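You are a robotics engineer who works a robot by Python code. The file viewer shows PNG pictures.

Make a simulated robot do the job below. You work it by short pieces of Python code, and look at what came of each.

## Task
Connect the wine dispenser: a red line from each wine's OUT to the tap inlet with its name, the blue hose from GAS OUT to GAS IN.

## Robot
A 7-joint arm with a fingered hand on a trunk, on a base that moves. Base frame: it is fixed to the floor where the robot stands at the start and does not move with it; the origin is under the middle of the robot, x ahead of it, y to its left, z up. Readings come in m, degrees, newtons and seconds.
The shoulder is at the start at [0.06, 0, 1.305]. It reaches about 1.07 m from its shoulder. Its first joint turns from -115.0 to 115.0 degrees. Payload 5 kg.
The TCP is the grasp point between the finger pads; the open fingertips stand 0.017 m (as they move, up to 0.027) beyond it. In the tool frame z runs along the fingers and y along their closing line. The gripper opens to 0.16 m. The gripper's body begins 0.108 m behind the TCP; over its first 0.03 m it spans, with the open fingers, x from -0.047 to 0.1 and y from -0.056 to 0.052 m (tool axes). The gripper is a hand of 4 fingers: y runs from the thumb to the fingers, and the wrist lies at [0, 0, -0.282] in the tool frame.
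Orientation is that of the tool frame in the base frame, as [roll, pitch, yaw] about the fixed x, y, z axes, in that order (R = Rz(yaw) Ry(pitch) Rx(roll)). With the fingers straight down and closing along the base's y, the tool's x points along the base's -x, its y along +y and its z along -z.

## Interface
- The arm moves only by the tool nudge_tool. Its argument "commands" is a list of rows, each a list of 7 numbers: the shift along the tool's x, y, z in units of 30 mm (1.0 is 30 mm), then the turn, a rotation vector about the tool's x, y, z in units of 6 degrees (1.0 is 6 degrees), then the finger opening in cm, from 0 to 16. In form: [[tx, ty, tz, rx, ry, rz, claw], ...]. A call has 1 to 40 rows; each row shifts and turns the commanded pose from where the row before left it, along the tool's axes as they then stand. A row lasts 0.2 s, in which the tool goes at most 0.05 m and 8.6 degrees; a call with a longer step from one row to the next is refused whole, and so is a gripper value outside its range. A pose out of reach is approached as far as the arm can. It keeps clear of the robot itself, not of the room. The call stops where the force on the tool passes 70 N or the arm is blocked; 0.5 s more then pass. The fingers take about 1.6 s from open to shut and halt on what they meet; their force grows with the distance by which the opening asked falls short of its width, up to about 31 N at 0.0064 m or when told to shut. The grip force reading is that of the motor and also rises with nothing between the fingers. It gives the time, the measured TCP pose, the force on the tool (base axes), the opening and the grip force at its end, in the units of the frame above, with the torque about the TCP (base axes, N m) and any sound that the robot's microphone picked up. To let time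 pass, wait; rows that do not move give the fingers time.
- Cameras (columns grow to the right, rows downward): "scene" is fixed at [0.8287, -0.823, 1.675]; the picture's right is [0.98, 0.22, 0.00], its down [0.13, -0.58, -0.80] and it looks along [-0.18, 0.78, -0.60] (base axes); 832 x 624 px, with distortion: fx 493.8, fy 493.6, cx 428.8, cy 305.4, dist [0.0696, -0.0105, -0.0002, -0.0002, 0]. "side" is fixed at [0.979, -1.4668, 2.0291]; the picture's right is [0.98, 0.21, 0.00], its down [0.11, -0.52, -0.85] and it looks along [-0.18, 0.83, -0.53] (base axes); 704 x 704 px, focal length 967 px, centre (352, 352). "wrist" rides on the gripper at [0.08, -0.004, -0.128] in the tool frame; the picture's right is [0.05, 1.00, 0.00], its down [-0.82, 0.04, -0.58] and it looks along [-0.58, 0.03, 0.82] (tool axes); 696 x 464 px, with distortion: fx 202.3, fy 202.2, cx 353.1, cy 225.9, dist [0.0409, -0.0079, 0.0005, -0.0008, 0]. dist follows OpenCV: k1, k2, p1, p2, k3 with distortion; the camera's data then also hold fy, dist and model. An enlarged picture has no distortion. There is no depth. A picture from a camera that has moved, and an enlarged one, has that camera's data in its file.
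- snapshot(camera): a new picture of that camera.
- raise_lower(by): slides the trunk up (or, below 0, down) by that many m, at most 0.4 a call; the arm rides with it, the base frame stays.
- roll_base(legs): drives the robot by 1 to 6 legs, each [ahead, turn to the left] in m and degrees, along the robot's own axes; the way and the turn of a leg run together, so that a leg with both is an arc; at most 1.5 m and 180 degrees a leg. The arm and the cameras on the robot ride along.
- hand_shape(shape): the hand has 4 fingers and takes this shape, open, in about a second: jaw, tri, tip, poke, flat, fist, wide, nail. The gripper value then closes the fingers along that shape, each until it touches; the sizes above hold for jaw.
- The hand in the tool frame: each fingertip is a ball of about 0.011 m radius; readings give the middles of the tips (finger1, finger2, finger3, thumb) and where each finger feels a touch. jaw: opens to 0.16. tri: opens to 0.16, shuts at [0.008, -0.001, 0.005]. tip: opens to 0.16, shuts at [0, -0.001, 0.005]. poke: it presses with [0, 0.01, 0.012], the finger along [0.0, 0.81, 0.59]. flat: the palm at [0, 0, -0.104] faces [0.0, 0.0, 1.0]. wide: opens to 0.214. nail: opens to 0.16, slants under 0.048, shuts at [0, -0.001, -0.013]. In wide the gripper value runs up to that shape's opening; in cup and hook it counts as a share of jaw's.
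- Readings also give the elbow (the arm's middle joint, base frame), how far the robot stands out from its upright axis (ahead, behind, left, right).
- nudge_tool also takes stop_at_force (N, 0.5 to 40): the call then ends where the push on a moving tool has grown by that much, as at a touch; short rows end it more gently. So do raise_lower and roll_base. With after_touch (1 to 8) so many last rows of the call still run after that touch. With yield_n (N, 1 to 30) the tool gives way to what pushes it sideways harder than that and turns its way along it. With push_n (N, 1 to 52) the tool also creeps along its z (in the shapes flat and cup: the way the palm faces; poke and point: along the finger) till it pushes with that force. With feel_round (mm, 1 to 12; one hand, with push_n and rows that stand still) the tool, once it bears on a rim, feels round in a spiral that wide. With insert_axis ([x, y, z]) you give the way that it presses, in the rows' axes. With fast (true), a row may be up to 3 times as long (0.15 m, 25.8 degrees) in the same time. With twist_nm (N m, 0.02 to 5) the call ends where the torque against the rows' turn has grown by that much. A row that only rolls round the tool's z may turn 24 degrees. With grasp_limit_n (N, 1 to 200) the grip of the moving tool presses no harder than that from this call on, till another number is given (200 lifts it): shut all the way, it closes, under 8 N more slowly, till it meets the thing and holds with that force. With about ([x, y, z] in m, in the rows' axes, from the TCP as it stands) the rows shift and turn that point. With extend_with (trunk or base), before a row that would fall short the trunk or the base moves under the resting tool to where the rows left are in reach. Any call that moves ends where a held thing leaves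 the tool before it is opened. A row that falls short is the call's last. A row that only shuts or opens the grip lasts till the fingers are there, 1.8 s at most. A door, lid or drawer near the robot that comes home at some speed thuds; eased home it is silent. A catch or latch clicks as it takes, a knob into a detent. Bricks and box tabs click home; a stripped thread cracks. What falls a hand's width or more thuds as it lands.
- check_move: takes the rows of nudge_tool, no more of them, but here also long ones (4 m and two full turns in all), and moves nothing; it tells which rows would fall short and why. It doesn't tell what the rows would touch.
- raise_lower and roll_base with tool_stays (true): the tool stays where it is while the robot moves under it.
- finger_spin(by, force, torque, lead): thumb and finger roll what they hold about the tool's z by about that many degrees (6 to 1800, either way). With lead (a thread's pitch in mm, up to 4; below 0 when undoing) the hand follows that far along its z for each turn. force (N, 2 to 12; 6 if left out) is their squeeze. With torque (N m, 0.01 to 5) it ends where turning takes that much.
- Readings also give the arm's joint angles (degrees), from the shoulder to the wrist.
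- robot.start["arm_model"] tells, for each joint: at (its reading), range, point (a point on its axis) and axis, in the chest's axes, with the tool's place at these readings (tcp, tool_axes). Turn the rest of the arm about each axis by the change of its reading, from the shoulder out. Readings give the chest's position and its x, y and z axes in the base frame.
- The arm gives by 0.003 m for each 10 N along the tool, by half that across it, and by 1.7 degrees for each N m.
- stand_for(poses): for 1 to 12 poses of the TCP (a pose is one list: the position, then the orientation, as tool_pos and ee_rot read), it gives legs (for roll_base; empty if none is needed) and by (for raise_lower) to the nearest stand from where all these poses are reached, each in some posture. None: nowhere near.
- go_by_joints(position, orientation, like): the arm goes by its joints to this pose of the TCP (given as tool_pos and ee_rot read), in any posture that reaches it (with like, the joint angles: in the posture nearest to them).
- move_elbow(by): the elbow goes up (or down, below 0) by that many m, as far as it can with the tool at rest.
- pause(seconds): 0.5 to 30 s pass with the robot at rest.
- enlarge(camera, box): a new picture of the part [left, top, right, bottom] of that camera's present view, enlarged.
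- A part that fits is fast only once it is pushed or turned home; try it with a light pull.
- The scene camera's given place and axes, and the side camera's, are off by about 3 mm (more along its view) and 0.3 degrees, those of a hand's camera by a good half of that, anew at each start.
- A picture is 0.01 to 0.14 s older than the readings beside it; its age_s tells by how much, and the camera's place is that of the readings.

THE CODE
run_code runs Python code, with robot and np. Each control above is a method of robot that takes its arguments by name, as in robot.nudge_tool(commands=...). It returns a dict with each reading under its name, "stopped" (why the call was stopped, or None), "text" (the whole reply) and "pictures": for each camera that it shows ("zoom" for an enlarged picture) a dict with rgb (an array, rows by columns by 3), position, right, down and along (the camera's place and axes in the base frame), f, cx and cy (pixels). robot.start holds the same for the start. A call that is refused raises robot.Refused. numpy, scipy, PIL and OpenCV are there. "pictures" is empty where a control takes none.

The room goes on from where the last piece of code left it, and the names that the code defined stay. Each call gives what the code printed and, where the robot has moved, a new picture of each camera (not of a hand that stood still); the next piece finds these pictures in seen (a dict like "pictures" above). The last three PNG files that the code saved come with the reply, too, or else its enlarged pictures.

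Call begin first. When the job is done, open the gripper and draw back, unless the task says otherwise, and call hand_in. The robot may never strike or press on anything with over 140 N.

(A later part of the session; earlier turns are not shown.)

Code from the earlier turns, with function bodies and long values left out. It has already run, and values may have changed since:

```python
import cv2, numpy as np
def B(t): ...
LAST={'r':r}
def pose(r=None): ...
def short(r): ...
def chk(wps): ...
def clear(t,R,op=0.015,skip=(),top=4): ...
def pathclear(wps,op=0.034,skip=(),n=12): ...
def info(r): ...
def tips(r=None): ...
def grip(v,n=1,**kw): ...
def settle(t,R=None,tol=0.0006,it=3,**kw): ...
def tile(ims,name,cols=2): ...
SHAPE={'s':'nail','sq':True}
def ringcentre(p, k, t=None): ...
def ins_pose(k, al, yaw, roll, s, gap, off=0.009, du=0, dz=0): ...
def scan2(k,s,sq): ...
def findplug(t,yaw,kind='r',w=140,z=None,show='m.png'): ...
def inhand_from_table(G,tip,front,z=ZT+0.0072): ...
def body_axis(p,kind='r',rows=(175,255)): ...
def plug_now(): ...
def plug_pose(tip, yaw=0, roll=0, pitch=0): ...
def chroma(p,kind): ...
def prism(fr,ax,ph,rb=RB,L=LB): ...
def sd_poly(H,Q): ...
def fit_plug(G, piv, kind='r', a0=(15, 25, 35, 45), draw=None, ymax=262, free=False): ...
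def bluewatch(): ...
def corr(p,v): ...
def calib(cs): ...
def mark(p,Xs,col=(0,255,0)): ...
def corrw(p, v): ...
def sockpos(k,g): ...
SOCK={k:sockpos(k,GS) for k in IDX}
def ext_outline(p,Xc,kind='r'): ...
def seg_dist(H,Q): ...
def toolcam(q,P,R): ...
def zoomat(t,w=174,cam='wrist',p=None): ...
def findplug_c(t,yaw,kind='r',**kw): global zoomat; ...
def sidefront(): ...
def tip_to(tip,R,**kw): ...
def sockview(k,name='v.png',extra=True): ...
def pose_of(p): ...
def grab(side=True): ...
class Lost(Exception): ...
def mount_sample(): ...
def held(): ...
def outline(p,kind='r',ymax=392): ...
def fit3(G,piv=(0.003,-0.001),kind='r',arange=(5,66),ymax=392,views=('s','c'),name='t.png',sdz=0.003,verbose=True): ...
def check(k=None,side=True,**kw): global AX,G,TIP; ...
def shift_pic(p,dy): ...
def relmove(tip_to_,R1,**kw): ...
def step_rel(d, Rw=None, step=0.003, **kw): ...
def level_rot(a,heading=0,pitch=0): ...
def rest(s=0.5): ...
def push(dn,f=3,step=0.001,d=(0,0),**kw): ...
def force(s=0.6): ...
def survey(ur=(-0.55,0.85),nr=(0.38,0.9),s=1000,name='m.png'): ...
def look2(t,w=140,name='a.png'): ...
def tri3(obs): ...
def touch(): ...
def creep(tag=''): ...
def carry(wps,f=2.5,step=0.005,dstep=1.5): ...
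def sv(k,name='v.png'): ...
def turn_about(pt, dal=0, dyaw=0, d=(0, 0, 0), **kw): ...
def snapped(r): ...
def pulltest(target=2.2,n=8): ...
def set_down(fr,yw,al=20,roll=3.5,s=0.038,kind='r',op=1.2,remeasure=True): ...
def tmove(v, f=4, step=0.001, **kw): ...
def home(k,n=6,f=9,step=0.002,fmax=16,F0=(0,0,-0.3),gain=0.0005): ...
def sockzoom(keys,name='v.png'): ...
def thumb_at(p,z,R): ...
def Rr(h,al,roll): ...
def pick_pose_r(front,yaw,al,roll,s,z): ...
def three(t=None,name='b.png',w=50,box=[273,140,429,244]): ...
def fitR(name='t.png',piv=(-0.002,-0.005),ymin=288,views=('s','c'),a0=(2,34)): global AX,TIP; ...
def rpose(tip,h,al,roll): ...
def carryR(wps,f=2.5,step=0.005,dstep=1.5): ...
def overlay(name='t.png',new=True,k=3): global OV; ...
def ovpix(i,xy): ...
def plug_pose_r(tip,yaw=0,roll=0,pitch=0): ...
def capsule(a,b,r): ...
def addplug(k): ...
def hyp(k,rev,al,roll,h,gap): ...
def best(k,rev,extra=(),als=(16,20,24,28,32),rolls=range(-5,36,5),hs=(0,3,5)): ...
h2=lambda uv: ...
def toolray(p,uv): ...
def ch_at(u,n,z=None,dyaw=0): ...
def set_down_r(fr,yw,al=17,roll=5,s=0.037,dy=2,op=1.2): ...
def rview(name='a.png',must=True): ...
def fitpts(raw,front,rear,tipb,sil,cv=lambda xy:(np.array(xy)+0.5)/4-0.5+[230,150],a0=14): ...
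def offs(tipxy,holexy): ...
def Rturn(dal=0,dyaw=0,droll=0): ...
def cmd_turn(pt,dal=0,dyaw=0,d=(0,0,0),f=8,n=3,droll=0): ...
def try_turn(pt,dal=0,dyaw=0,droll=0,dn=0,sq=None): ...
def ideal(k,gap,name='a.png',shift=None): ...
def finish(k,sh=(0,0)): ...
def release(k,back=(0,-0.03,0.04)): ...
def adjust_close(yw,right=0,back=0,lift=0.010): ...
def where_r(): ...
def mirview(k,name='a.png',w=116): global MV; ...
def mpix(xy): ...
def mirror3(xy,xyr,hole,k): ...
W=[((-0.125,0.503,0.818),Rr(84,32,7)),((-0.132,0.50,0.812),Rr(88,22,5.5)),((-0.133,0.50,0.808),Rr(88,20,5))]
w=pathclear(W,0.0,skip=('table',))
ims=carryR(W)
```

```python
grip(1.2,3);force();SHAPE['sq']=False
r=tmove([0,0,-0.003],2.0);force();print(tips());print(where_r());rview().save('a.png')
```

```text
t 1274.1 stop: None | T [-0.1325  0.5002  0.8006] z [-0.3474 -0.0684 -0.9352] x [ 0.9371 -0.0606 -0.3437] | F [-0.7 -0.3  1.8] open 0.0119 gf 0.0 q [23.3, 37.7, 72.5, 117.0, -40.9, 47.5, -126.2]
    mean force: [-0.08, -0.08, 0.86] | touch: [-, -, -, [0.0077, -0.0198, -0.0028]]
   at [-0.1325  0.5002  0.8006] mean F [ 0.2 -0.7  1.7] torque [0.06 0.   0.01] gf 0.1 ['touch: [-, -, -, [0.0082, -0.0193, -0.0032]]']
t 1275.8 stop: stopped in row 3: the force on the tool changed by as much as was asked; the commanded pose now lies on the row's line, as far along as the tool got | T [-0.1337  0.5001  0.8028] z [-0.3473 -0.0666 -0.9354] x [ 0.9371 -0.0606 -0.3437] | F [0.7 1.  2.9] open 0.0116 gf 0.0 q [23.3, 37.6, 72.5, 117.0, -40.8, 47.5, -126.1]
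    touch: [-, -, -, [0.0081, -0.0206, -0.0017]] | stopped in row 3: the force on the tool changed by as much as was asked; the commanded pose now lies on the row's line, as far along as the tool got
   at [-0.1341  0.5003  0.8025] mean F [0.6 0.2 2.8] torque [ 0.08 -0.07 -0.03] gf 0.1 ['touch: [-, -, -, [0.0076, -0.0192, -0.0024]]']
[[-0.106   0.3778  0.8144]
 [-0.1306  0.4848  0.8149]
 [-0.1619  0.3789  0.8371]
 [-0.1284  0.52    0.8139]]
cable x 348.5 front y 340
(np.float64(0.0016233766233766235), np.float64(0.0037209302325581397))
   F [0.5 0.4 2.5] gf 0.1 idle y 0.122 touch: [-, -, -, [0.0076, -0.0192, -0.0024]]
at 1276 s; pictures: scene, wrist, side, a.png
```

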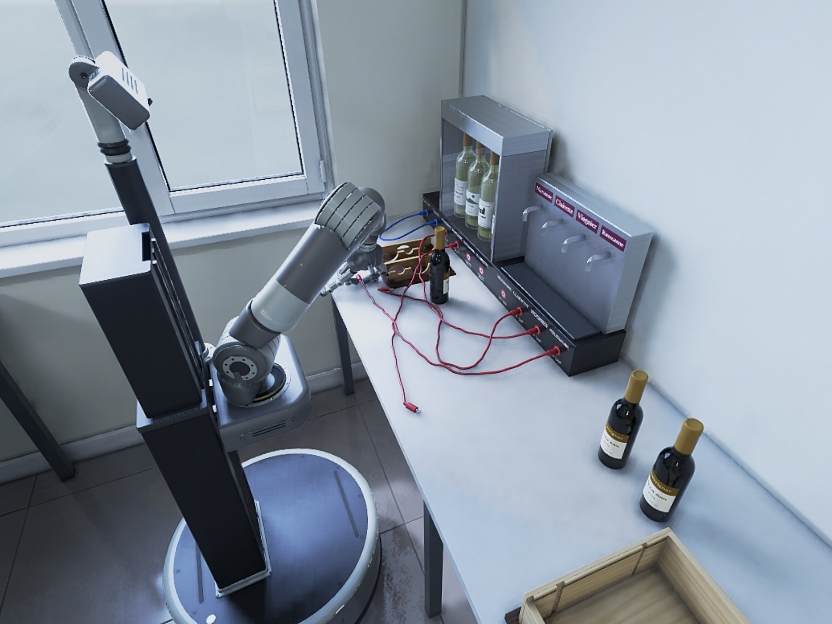

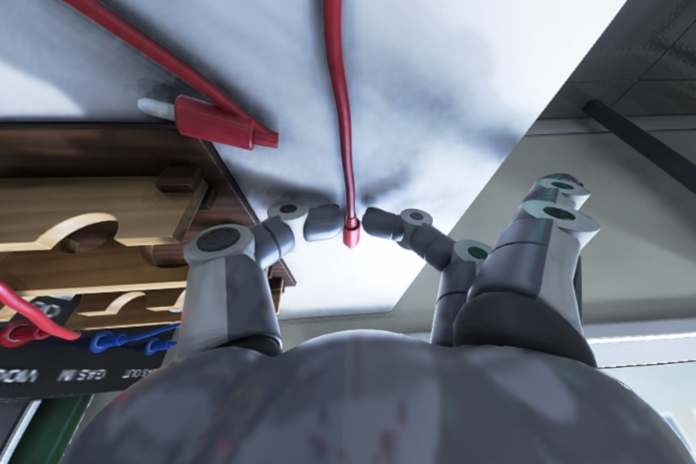

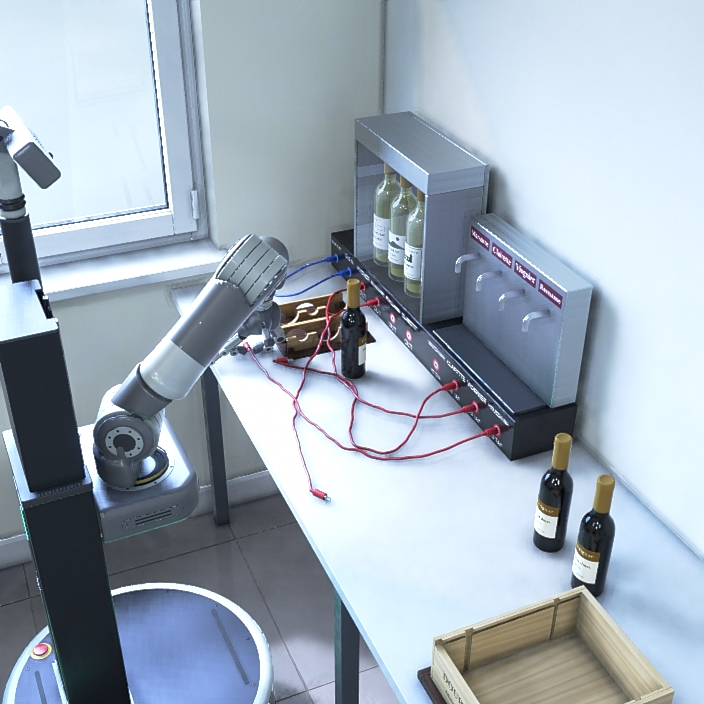

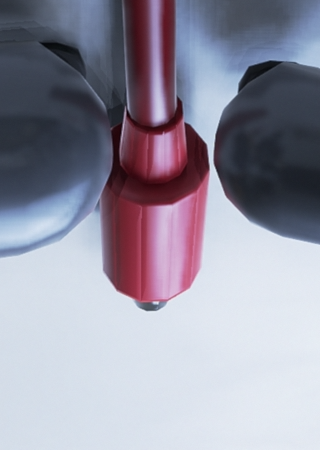

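```python
adjust_close(88,0.001,0.001,lift=0.008)
grip(0,2,grasp_limit_n=6);ims=[rview()]
W=[((-0.131,0.503,0.822),Rr(87,29,6)),((-0.126,0.51,0.838),Rr(84,39,7)),((-0.118,0.522,0.855),Rr(78,46,7)),((-0.105,0.555,0.872),Rr(66,50,6))]
w=pathclear(W,0.0);chk(W)
if min(w)[0]>-1:
    ims+=carryR(W)
tile(ims,'b.png',5);short(LAST['r'])
```

```text
t 1279.8 stop: stopped in row 5: the force on the tool changed by as much as was asked; the commanded pose now lies on the row's line, as far along as the tool got | T [-0.1315  0.502   0.8021] z [-0.349  -0.0665 -0.9348] x [ 0.9365 -0.0606 -0.3453] | F [ 0.3 -1.5  1.6] open 0.0117 gf 0.0 q [23.4, 37.7, 72.5, 116.9, -40.9, 47.7, -126.4]
    touch: [-, -, -, [0.0086, -0.0205, -0.0017]] | stopped in row 5: the force on the tool changed by as much as was asked; the commanded pose now lies on the row's line, as far along as the tool got
   at [-0.1316  0.502   0.8021] mean F [-0.3  0.1  0.6] torque [0.02 0.03 0.  ] gf 0.0 ['touch: [-, -, -, [0.0081, -0.0189, -0.0025]]']
   F [-0.5 -0.2  1. ] gf 0.0 idle y 0.122 touch: [-, -, -, [0.0081, -0.0189, -0.0025]]
t 1281.9 stop: None | T [-0.1316  0.5019  0.8021] z [-0.349  -0.0665 -0.9348] x [ 0.9365 -0.0606 -0.3453] | F [-0.1 -0.4  0.6] open 0.0005 gf 3.3 q [23.4, 37.8, 72.5, 116.9, -40.9, 47.7, -126.4]
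    mean force: [0.05, -0.33, 0.62] | touch: [-, [-0.0025, 0.0031, -0.0048], -, [-0.0018, -0.0059, -0.0041]]
   at [-0.1315  0.502   0.8021] mean F [-0.1 -0.6  0.5] torque [0.01 0.   0.02] gf 2.9 ['touch: [-, [-0.0037, 0.003, -0.0052], -, [-0.0022, -0.0057, -0.0042]]']
   F [-0.4 -0.8  1.6] gf 2.9 idle y 0.114 touch: [-, [-0.0037, 0.003, -0.0052], -, [-0.0022, -0.0057, -0.0042]]
   at [-0.1319  0.5002  0.8099] mean F [0.2 0.  0.3] torque [-0.01  0.02  0.  ] gf 3.5 ['touch: [-, [-0.0027, 0.0026, -0.0051], -, [-0.0037, -0.0046, -0.0046]]']
   F [0.2 0.3 0.5] gf 3.5 idle y 0.111 touch: [-, [-0.0027, 0.0026, -0.0051], -, [-0.0037, -0.0046, -0.0046]]
t 1285.0 stop: None | T [-0.132   0.5003  0.8107] z [-0.349  -0.0665 -0.9348] x [ 0.9365 -0.0606 -0.3453] | F [ 0.5 -0.3  0.3] open 0.0 gf 3.1 q [24.2, 37.2, 73.6, 116.7, -40.4, 48.7, -126.9]
    mean force: [0.21, 0.03, 0.25] | touch: [-, [-0.003, 0.0028, -0.0044], -, [-0.0044, -0.0042, -0.0053]]
   F [ 0.5 -0.3  0.3] gf 3.1 idle y 0.111 touch: [-, [-0.003, 0.0028, -0.0044], -, [-0.0044, -0.0042, -0.0053]]
clear [(12.7, 'table', 'thumb'), (13.1, 'board4', 'thumb'), (16.1, 'board4', 'thumb'), (18.2, 'board4', 'thumb')]
every row is in reach
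fingertips at the last pose, as now bent (base frame): [[0.286, 0.362, 0.863], [0.384, 0.397, 0.879], [0.283, 0.402, 0.908], [0.409, 0.4, 0.878]]
[-0.131  0.503  0.821]   F [-0.3 -0.  -0.1] gf 3.3 idle y 0.111 touch: [-, [-0.0034, 0.0031, -0.0052], -, [-0.0039, -0.0043, -0.0047]]
[-0.125  0.509  0.838]   F [ 0.5 -0.3 -0.4] gf 2.9 idle y 0.111 touch: [-, [-0.0031, 0.0023, -0.0053], -, [-0.0047, -0.0037, -0.0048]]
[-0.118  0.524  0.856]   F [-0.5 -0.6  0.2] gf 2.8 idle y 0.111 touch: [-, [-0.0028, 0.0033, -0.0049], -, [-0.0047, -0.0043, -0.0053]]
[-0.104  0.555  0.872]   F [1.  1.  0.4] gf 2.4 idle y 0.111 touch: [-, [-0.0033, 0.0032, -0.005], -, [-0.0045, -0.0038, -0.0039]]
t 1292.7 stop: None | T [-0.1042  0.5549  0.8722] z [-0.734   0.2469 -0.6327] x [ 0.5504 -0.3294 -0.7672] | F [1.  1.  0.4] open 0.0 gf 2.4 q [54.1, 38.6, 88.0, 134.1, -25.5, 6.9, -110.9]
    touch: [-, [-0.0033, 0.0032, -0.005], -, [-0.0045, -0.0038, -0.0039]]
at 1293 s; pictures: scene, wrist, side, a.png, b.png
```

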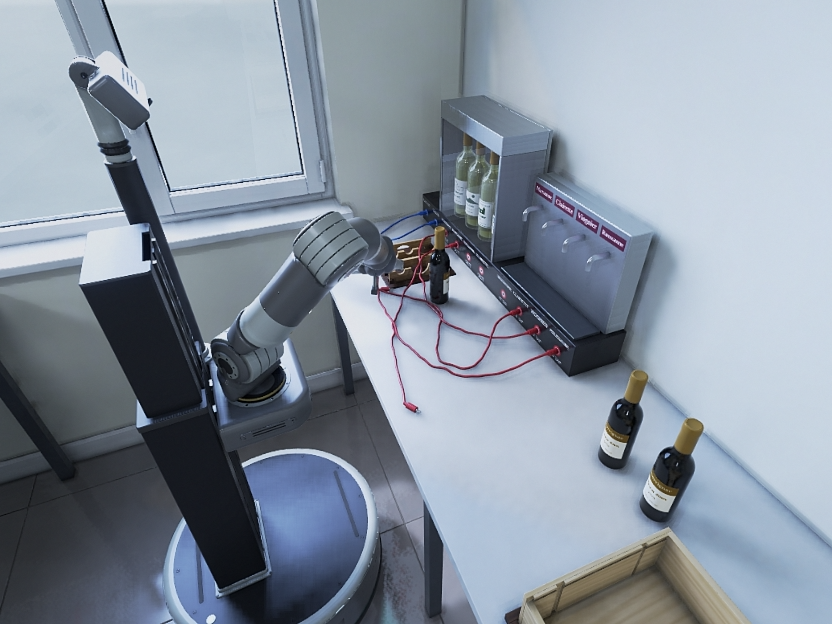

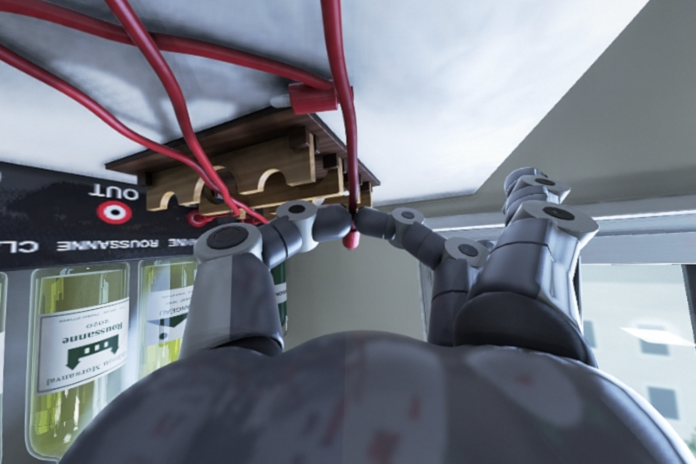

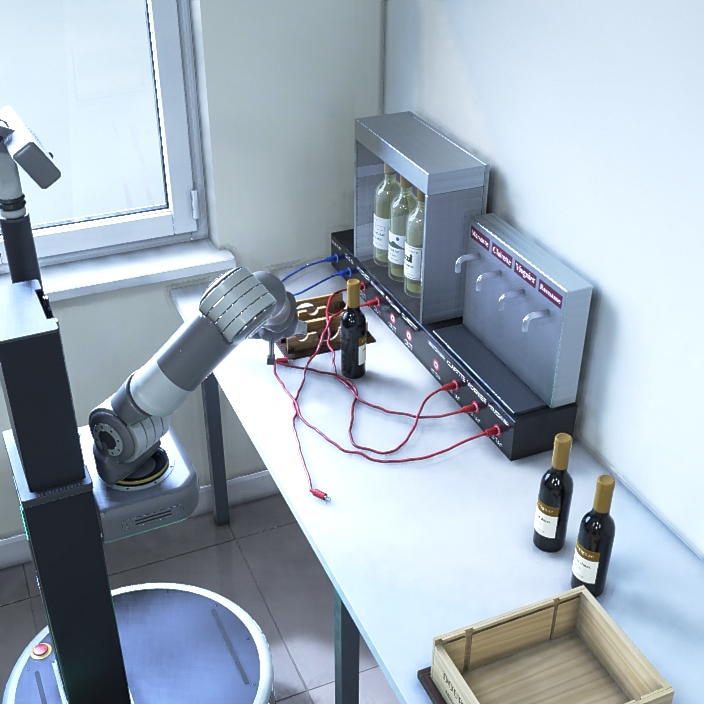

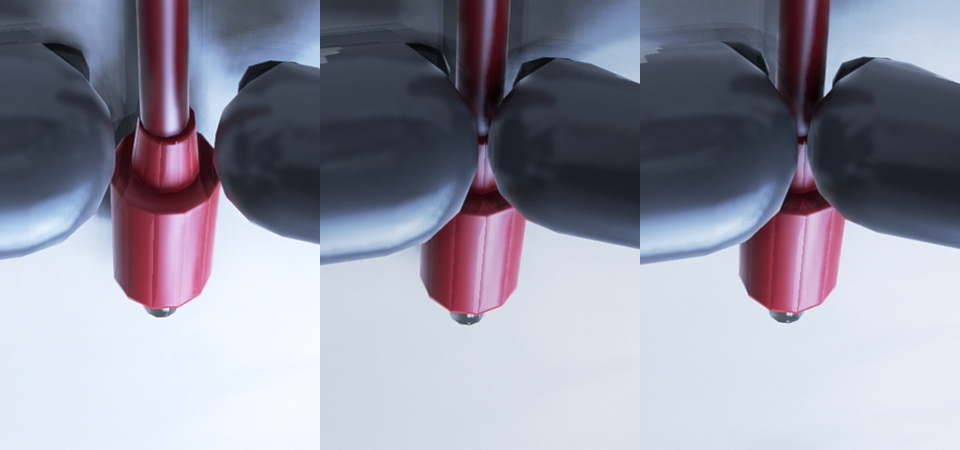

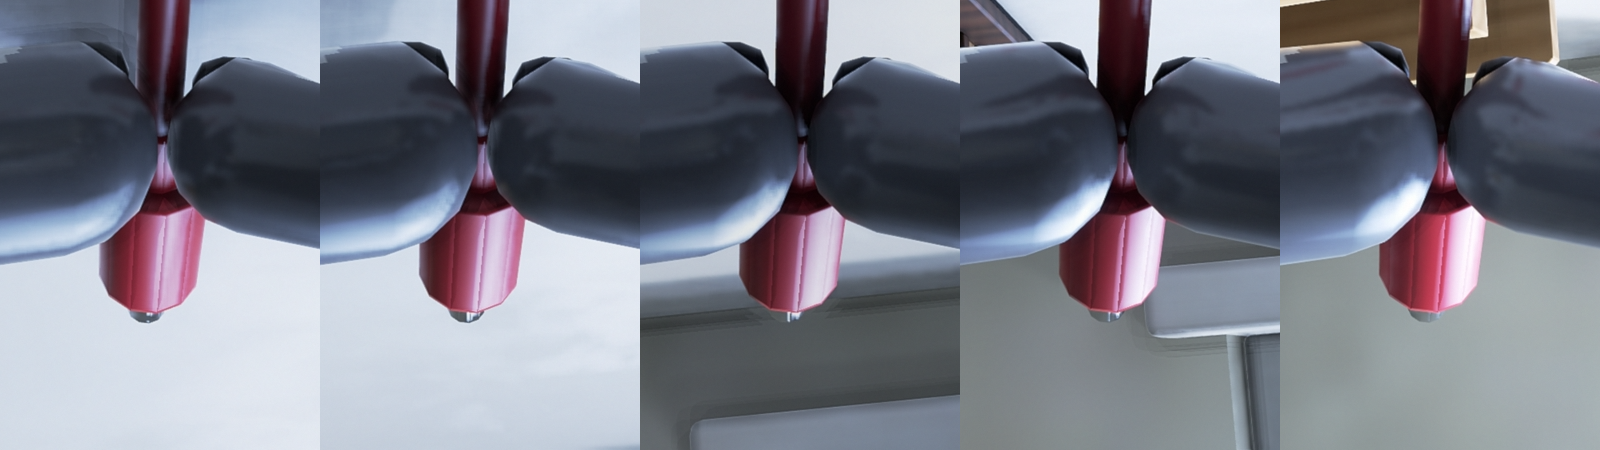

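```python
W=[((-0.09,0.60,0.874),Rr(52,49,5)),((-0.088,0.645,0.874),Rr(38,48,5)),((-0.096,0.69,0.874),Rr(26,46,5)),((-0.097,0.73,0.873),Rr(17,43,6))]
w=pathclear(W,0.0);chk(W)
if min(w)[0]>6:
    ims=carryR(W);tile(ims,'a.png',4)
short(LAST['r']);info(LAST['r']);survey(ur=(-0.35,0.5),s=1500)
```

```text
clear [(24.3, 'board4', 'thumb'), (23.1, 'bottle', 'thumb'), (11.6, 'board2', 'f1'), (11.6, 'board2', 'f1')]
every row is in reach
fingertips at the last pose, as now bent (base frame): [[0.435, 0.551, 0.865], [0.527, 0.501, 0.88], [0.465, 0.583, 0.906], [0.545, 0.485, 0.88]]
[-0.091  0.598  0.872]   F [ 0.4  0.3 -0.4] gf 2.7 idle y 0.111 touch: [-, [-0.0033, 0.0033, -0.005], -, [-0.004, -0.0037, -0.0047]]
[-0.089  0.647  0.876]   F [-0.7 -0.6  0.5] gf 3.0 idle y 0.111 touch: [-, [-0.0031, 0.0028, -0.0048], -, [-0.0038, -0.004, -0.0045]]
[-0.094  0.692  0.873]   F [-0.5 -0.3 -0.3] gf 3.0 idle y 0.111 touch: [-, [-0.0027, 0.0034, -0.0049], -, [-0.0051, -0.0041, -0.0046]]
[-0.097  0.729  0.874]   F [ 0.3 -0.1 -0.4] gf 3.2 idle y 0.111 touch: [-, [-0.0029, 0.0031, -0.0055], -, [-0.0028, -0.0044, -0.0053]]
t 1302.1 stop: None | T [-0.0971  0.7293  0.874 ] z [-0.2741  0.6318 -0.7251] x [ 0.146  -0.7178 -0.6807] | F [ 0.3 -0.1 -0.4] open 0.0 gf 3.2 q [-55.2, 19.4, -28.3, 113.3, 15.0, 7.6, -88.8]
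    touch: [-, [-0.0029, 0.0031, -0.0055], -, [-0.0028, -0.0044, -0.0053]]
   elbow [0.1121 0.2502 1.3   ] chest [0.2394 0.0896 0.9475] head [0.2155, -0.1459, 37.4]
at 1302 s; pictures: scene, wrist, side, a.png, m.png
```

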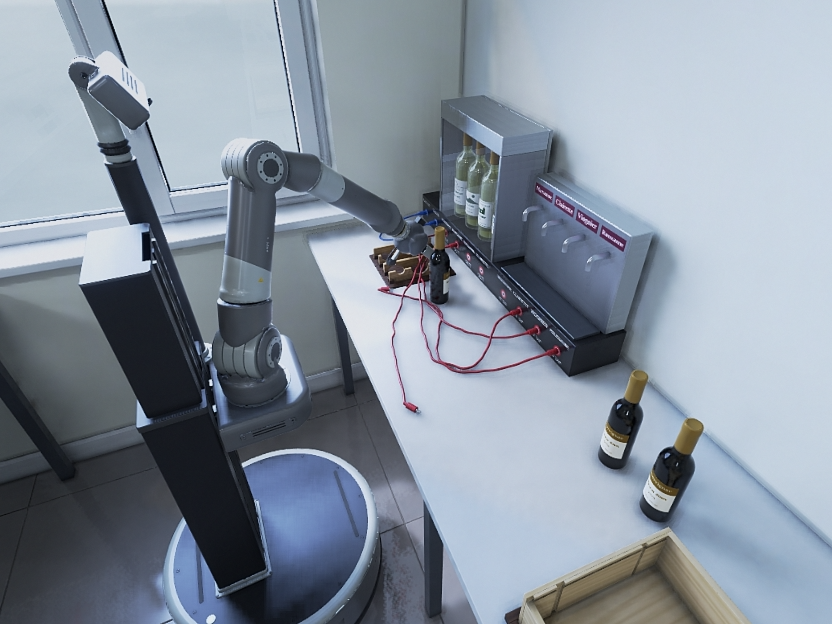

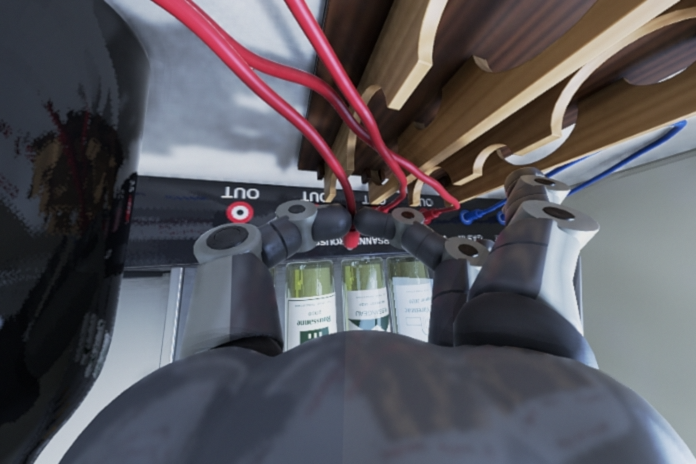

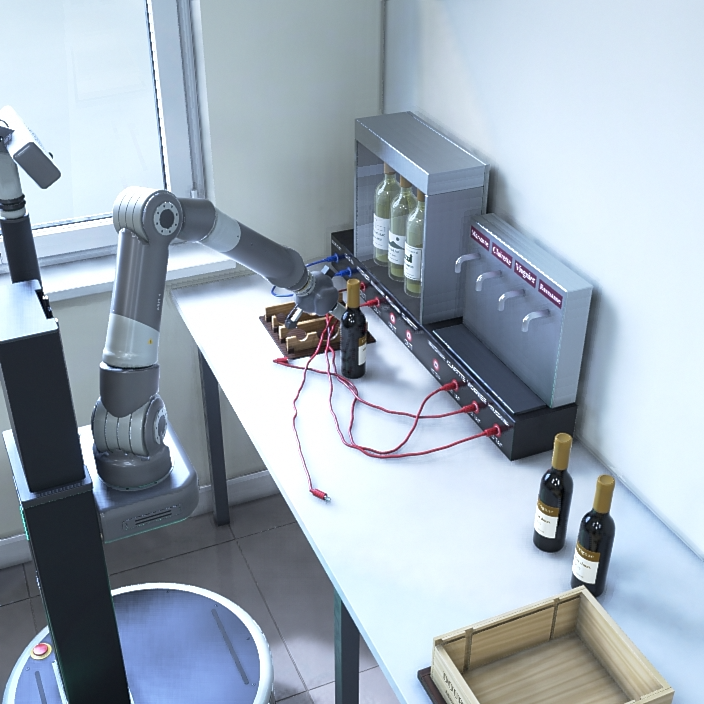

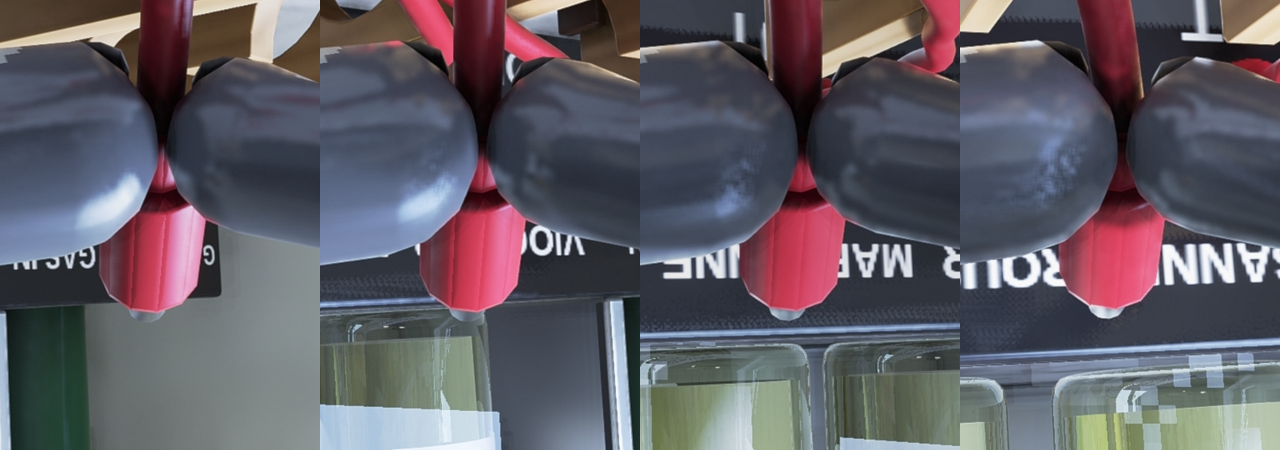

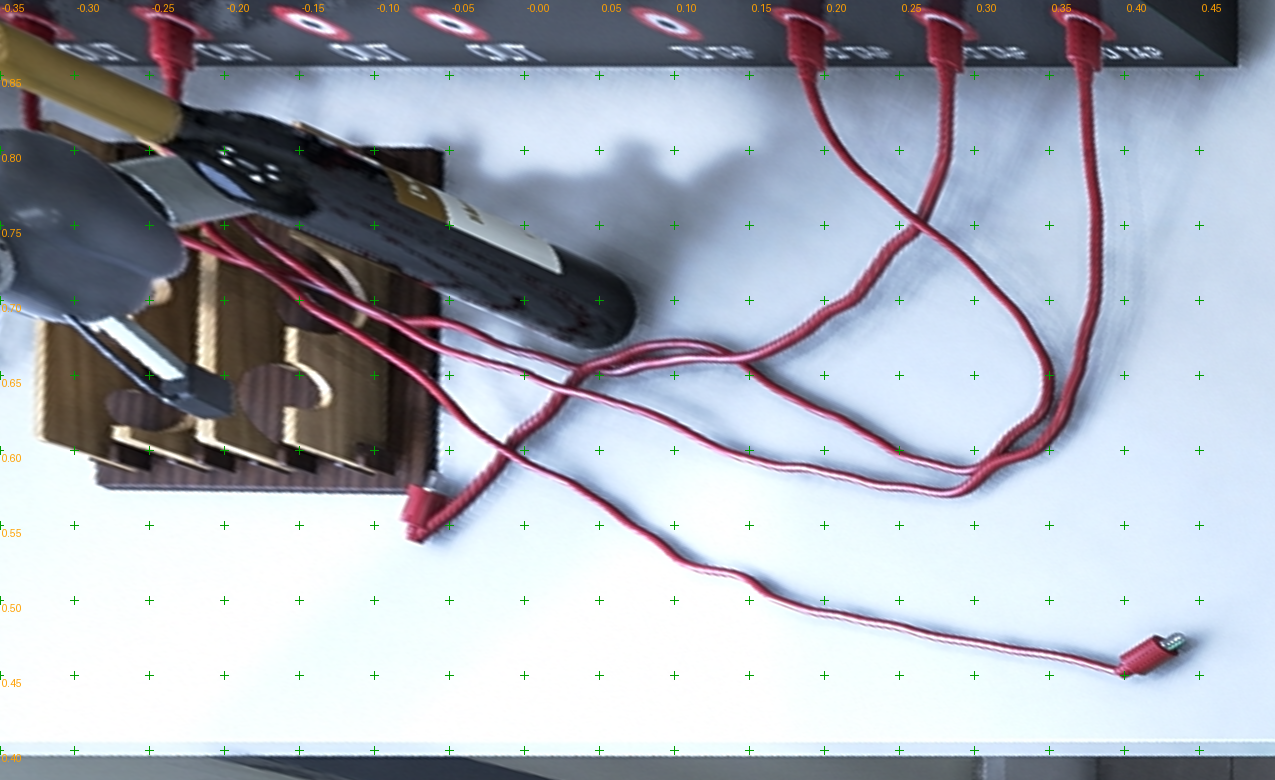

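```python
a_=np.radians(19);AX=np.array([-np.cos(a_),-0.06,np.sin(a_)]);AX/=np.linalg.norm(AX);TIP=np.array([-0.0492,-0.004,0.0145])
W=[((-0.095,0.755,0.87),Rr(12,39,8)),((-0.092,0.775,0.866),Rr(8,34,11)),((-0.091,0.79,0.861),Rr(5,30,13))]
w=pathclear(W,0.0);chk(W)
if min(w)[0]>5:
    ims=carryR(W);tile(ims,'a.png',4)
short(LAST['r']);print(plug_now());rest();overlay();survey(ur=(-0.35,0.5),s=1500)
```

```text
clear [(14.1, 'board2', 'f1'), (13.2, 'cabV', 'f1'), (13.1, 'cabV', 'f1')]
every row is in reach
fingertips at the last pose, as now bent (base frame): [[0.497, 0.597, 0.874], [0.581, 0.533, 0.871], [0.541, 0.626, 0.903], [0.595, 0.514, 0.868]]
[-0.096  0.753  0.871]   F [-0.2 -0.3  0. ] gf 2.9 idle y 0.111 touch: [-, [-0.0032, 0.0028, -0.0044], -, [-0.005, -0.0043, -0.005]]
[-0.094  0.776  0.865]   F [-0.2  0.3 -0.9] gf 3.3 idle y 0.111 touch: [-, [-0.0032, 0.0034, -0.0038], -, [-0.0042, -0.004, -0.0059]]
[-0.089  0.788  0.861]   F [ 0.8 -0.3 -0.3] gf 2.7 idle y 0.111 touch: [-, [-0.0043, 0.0034, -0.0034], -, [-0.0044, -0.0034, -0.0049]]
t 1306.6 stop: None | T [-0.0892  0.7882  0.8611] z [-0.2298  0.4776 -0.848 ] x [-0.0413 -0.8753 -0.4818] | F [ 0.8 -0.3 -0.3] open 0.0 gf 2.7 q [-46.3, 30.1, -27.9, 94.1, 18.8, 33.1, -92.5]
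    touch: [-, [-0.0043, 0.0034, -0.0034], -, [-0.0044, -0.0034, -0.0049]]
(array([-0.0866,  0.8385,  0.8716]), array([0.0225, 0.9859, 0.1659]))
at 1307 s; pictures: scene, wrist, side, a.png, t.png, m.png
```

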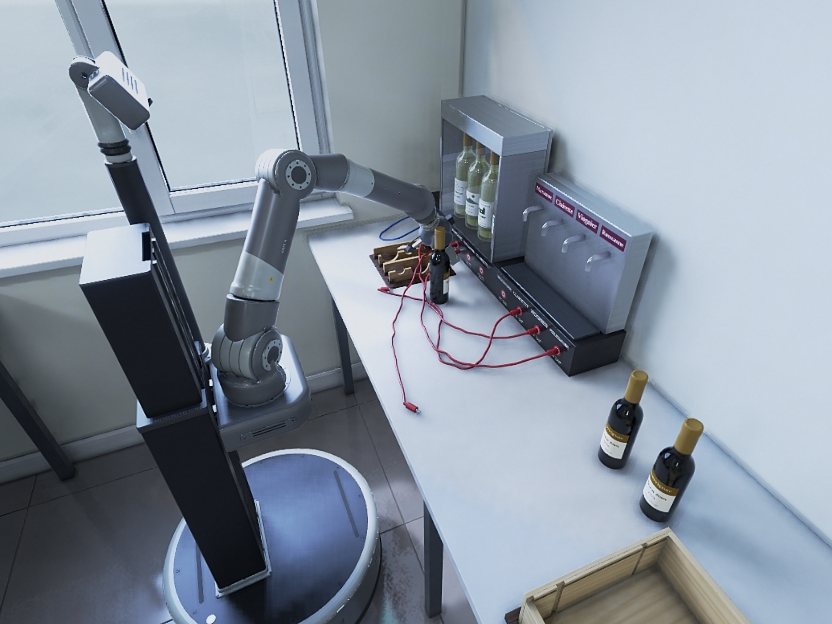

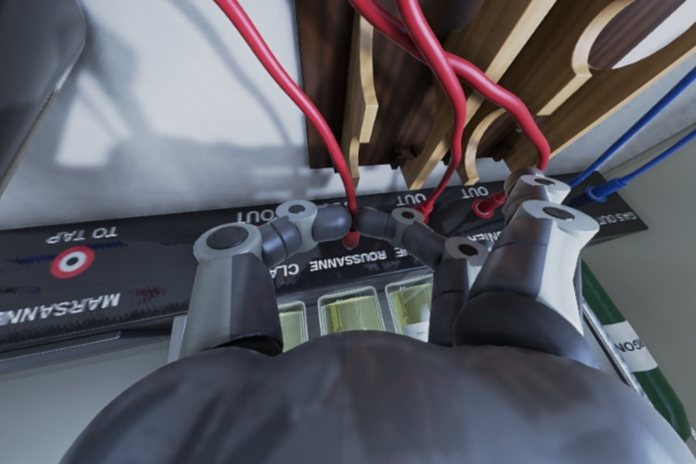

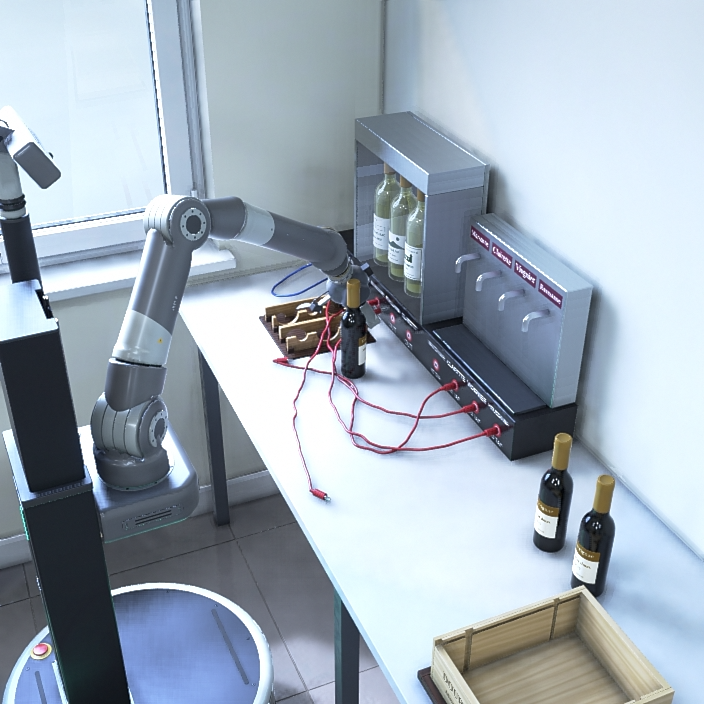

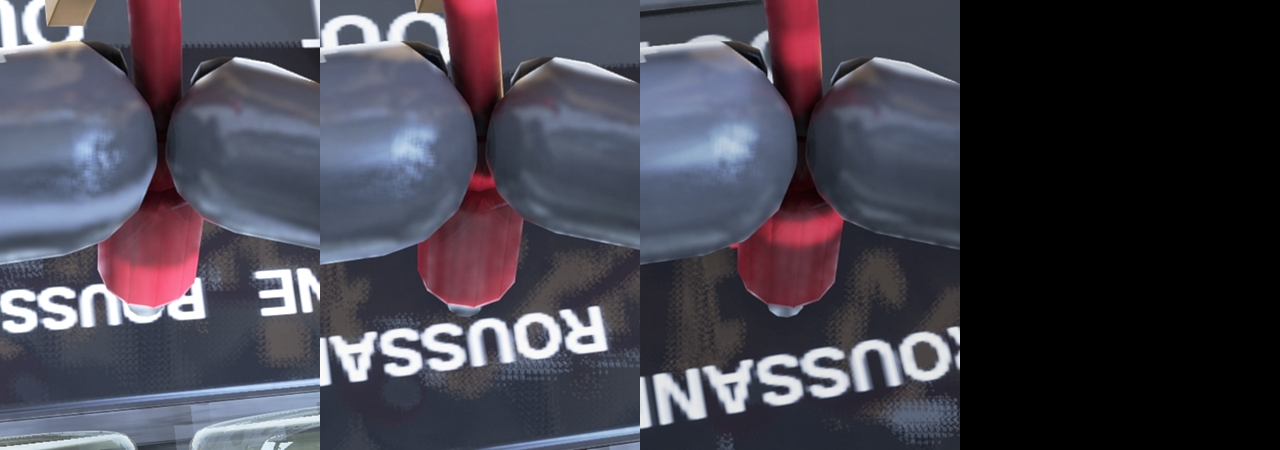

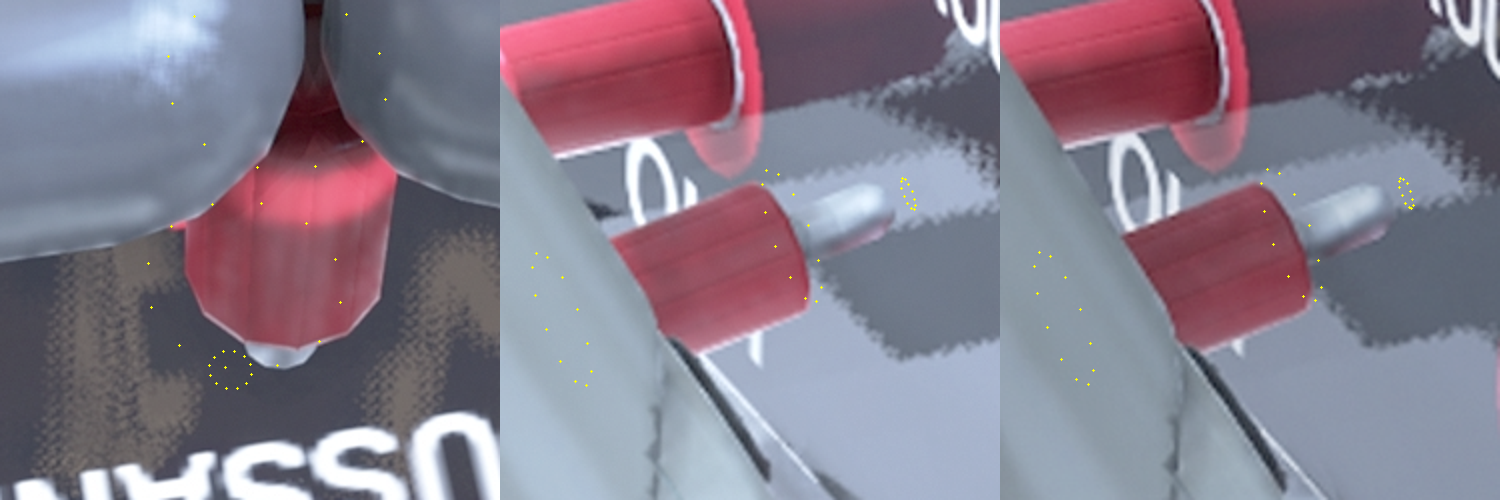

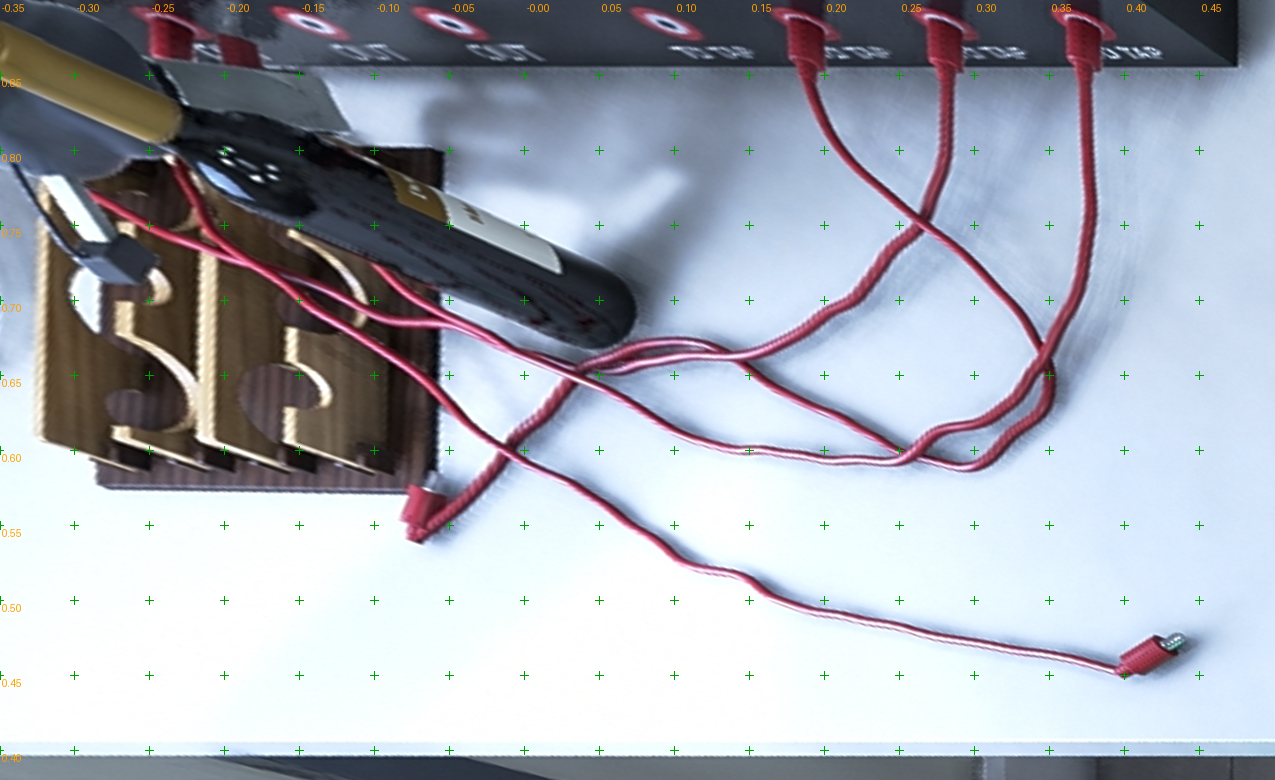

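```python
P,R=pose()
tp,res=tri3([ovpix(0,(281,352)),ovpix(1,(393,199)),ovpix(2,(390,201))]);print(tp,res,R.T@(B(tp)-P))
fc,res=tri3([ovpix(0,(283,285)),ovpix(1,(283,243)),ovpix(2,(285,241))]);print(fc,res,R.T@(B(fc)-P))
```

```text
[-0.0757  0.7545  0.8975] [array([-10.3, -10.5]), array([-92.9,  -8.9]), array([125.6,  -7. ])] [ 0.0113 -0.0025 -0.0504]
[-0.0737  0.7418  0.8982] [array([-19.2, -22.8]), array([-91.5, -17.1]), array([124.9, -11.6])] [ 0.022  -0.0034 -0.0575]
at 1307 s; pictures: none, as the robot has not moved
```

```python
tp,res=tri3([ovpix(0,(281,352)),ovpix(1,(893,199)),ovpix(2,(1390,201))]);print(tp,res,R.T@(B(tp)-P))
fc,res=tri3([ovpix(0,(283,285)),ovpix(1,(783,243)),ovpix(2,(1285,241))]);print(fc,res,R.T@(B(fc)-P))
TIP=R.T@(B(tp)-P);AX=np.array([-np.cos(a_),-0.0,np.sin(a_)])
overlay(new=False)
```

```text
[-0.0906  0.8388  0.8699] [array([-2.6, -3.7]), array([ 0. , -4.7]), array([ 0.2, -4.7])] [-0.0484 -0.0005  0.0168]
[-0.0895  0.8259  0.8688] [array([-3.7, -5.4]), array([ 0.8, -7.2]), array([-0.4, -5.1])] [-0.0366 -0.0009  0.0113]
at 1307 s; pictures: t.png
```

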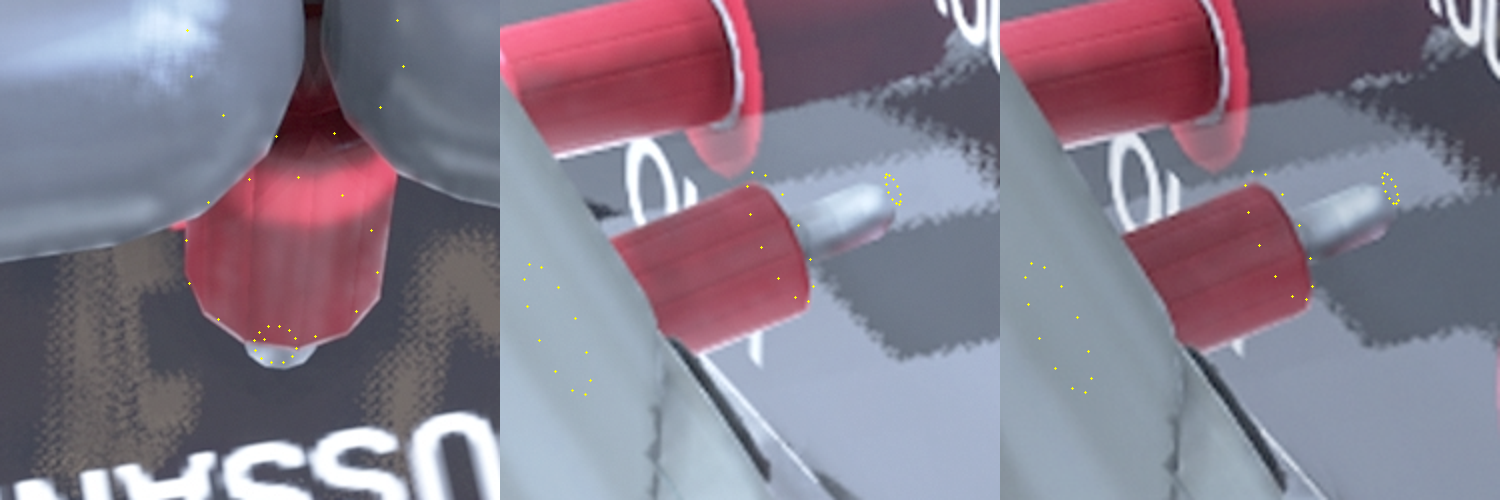

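```python
a_=np.radians(20);AX=np.array([-np.cos(a_),-0.0,np.sin(a_)])
k='RO';print(SOCK[k])
for roll in (15,17,19):
  for yaw in (-3,0,3):
    for g in (0.005,0.002):
        t,R_=plug_pose_r(SOCK[k]+[0,-g,0],yaw,roll,0);print(roll,yaw,g,t.round(4),clear(t,R_,0.0,top=3))
for dz in (0.022,0.016,0.012,0.008,0.004):
    print(dz,clear(*plug_pose_r(SOCK[k]+[0,-0.005,dz],0,17,2),0.0,top=3))
```

```text
[-0.0886  0.8583  0.8372]
15 -3 0.005 [-0.0919  0.8022  0.8366] [(-0.8, 'board4', 'f2'), (5.9, 'board2', 'f1'), (12.4, 'panel', 'f3')]
15 -3 0.002 [-0.0919  0.8052  0.8366] [(1.6, 'board4', 'f2'), (5.9, 'board2', 'f1'), (9.4, 'panel', 'f3')]
15 0 0.005 [-0.0892  0.8021  0.8366] [(-2.1, 'board4', 'f2'), (5.9, 'board2', 'f1'), (17.4, 'board3', 'f2')]
15 0 0.002 [-0.0892  0.8051  0.8366] [(0.4, 'board4', 'f2'), (5.9, 'board2', 'f1'), (14.9, 'panel', 'f3')]
15 3 0.005 [-0.0865  0.8021  0.8366] [(-2.6, 'board4', 'f2'), (5.9, 'board2', 'f1'), (16.2, 'cabV', 'f1')]
15 3 0.002 [-0.0865  0.8051  0.8366] [(-0.1, 'board4', 'f2'), (5.9, 'board2', 'f1'), (18.4, 'cabV', 'f1')]
17 -3 0.005 [-0.0919  0.8022  0.8367] [(-0.8, 'board4', 'f2'), (9.7, 'board2', 'f1'), (12.5, 'panel', 'f3')]
17 -3 0.002 [-0.0919  0.8052  0.8367] [(1.5, 'board4', 'f2'), (9.5, 'panel', 'f3'), (9.7, 'board2', 'f1')]
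17 0 0.005 [-0.0892  0.8021  0.8367] [(-2.1, 'board4', 'f2'), (9.7, 'board2', 'f1'), (15.2, 'bottle', 'wrist')]
17 0 0.002 [-0.0892  0.8051  0.8367] [(0.4, 'board4', 'f2'), (9.7, 'board2', 'f1'), (14.9, 'panel', 'f3')]
17 3 0.005 [-0.0865  0.8021  0.8367] [(-2.4, 'board4', 'f2'), (9.7, 'board2', 'f1'), (10.8, 'bottle', 'wrist')]
17 3 0.002 [-0.0865  0.8051  0.8367] [(0.1, 'board4', 'f2'), (9.7, 'board2', 'f1'), (11.7, 'bottle', 'wrist')]
19 -3 0.005 [-0.0919  0.8022  0.8367] [(-0.9, 'board4', 'f2'), (12.3, 'bottle', 'wrist'), (12.6, 'panel', 'f3')]
19 -3 0.002 [-0.0919  0.8052  0.8367] [(1.4, 'board4', 'f2'), (9.6, 'panel', 'f3'), (10.6, 'cab', 'f3')]
19 0 0.005 [-0.0892  0.8021  0.8367] [(-2.0, 'board4', 'f2'), (7.5, 'bottle', 'wrist'), (13.5, 'board2', 'f1')]
19 0 0.002 [-0.0892  0.8051  0.8367] [(0.5, 'board4', 'f2'), (8.3, 'bottle', 'wrist'), (13.5, 'board2', 'f1')]
19 3 0.005 [-0.0866  0.8021  0.8367] [(-2.3, 'board4', 'f2'), (3.6, 'bottle', 'wrist'), (13.5, 'board2', 'f1')]
19 3 0.002 [-0.0866  0.8051  0.8367] [(0.2, 'board4', 'f2'), (4.7, 'bottle', 'wrist'), (13.5, 'board2', 'f1')]
0.022 [(15.3, 'board4', 'f2'), (18.1, 'bottle', 'palm'), (20.6, 'cab', 'f3')]
0.016 [(9.6, 'board4', 'f2'), (16.4, 'bottle', 'palm'), (19.9, 'panel', 'f3')]
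0.012 [(5.8, 'board4', 'f2'), (15.7, 'bottle', 'palm'), (18.9, 'board2', 'f1')]
0.008 [(2.3, 'board4', 'f2'), (14.9, 'board2', 'f1'), (15.3, 'bottle', 'palm')]
0.004 [(-1.0, 'board4', 'f2'), (10.9, 'board2', 'f1'), (13.1, 'bottle', 'wrist')]
at 1307 s; pictures: none, as the robot has not moved
```

```python
W=[plug_pose_r(SOCK[k]+[0,-0.011,0.024],0,15,5),plug_pose_r(SOCK[k]+[0,-0.007,0.016],-1,16,2),plug_pose_r(SOCK[k]+[0,-0.006,0.010],-1.5,17,0)]
w=pathclear(W,0.0)
ims=carryR(W,f=2.0,step=0.002,dstep=1);tile(ims,'a.png',4)
rest();settle(*W[-1],step=0.001,stop_at_force=2,tol=0.001,it=2);force();print(plug_now()[0]-SOCK[k]);overlay()
```

```text
clear [(13.3, 'board4', 'f2'), (9.1, 'board4', 'f2'), (5.8, 'board4', 'f2')]
[-0.087  0.799  0.855]   F [ 0.8 -0.3  0.4] gf 3.7 idle y 0.111 touch: [-, [-0.0036, 0.0024, -0.0043], -, [-0.0039, -0.003, -0.0049]]
[-0.091  0.8    0.852]   F [-0.4  0.9  0.5] gf 3.3 idle y 0.111 touch: [-, [-0.0041, 0.0027, -0.0044], -, [-0.0043, -0.0043, -0.0047]]
[-0.089  0.799  0.846]   F [-0.9  0.1 -0.8] gf 2.8 idle y 0.111 touch: [-, [-0.0041, 0.0029, -0.0046], -, [-0.0029, -0.0038, -0.0037]]
t 1313.8 stop: None | T [-0.09    0.8013  0.8467] z [-0.2704  0.3478 -0.8977] x [-0.13   -0.9371 -0.3239] | F [-0.4  0.2  0. ] open 0.0 gf 2.8 q [-39.9, 35.0, -25.0, 85.3, 19.7, 46.6, -93.8]
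    touch: [-, [-0.0044, 0.0029, -0.004], -, [-0.0041, -0.004, -0.0055]]
   at [-0.0898  0.8013  0.8468] mean F [ 0.   0.3 -0.2] torque [ 0.02 -0.05  0.03] gf 3.2 ['touch: [-, [-0.0043, 0.003, -0.004], -, [-0.0043, -0.004, -0.0045]]']
[ 0.0009 -0.0058  0.01  ]
at 1314 s; pictures: scene, wrist, side, a.png, t.png
```

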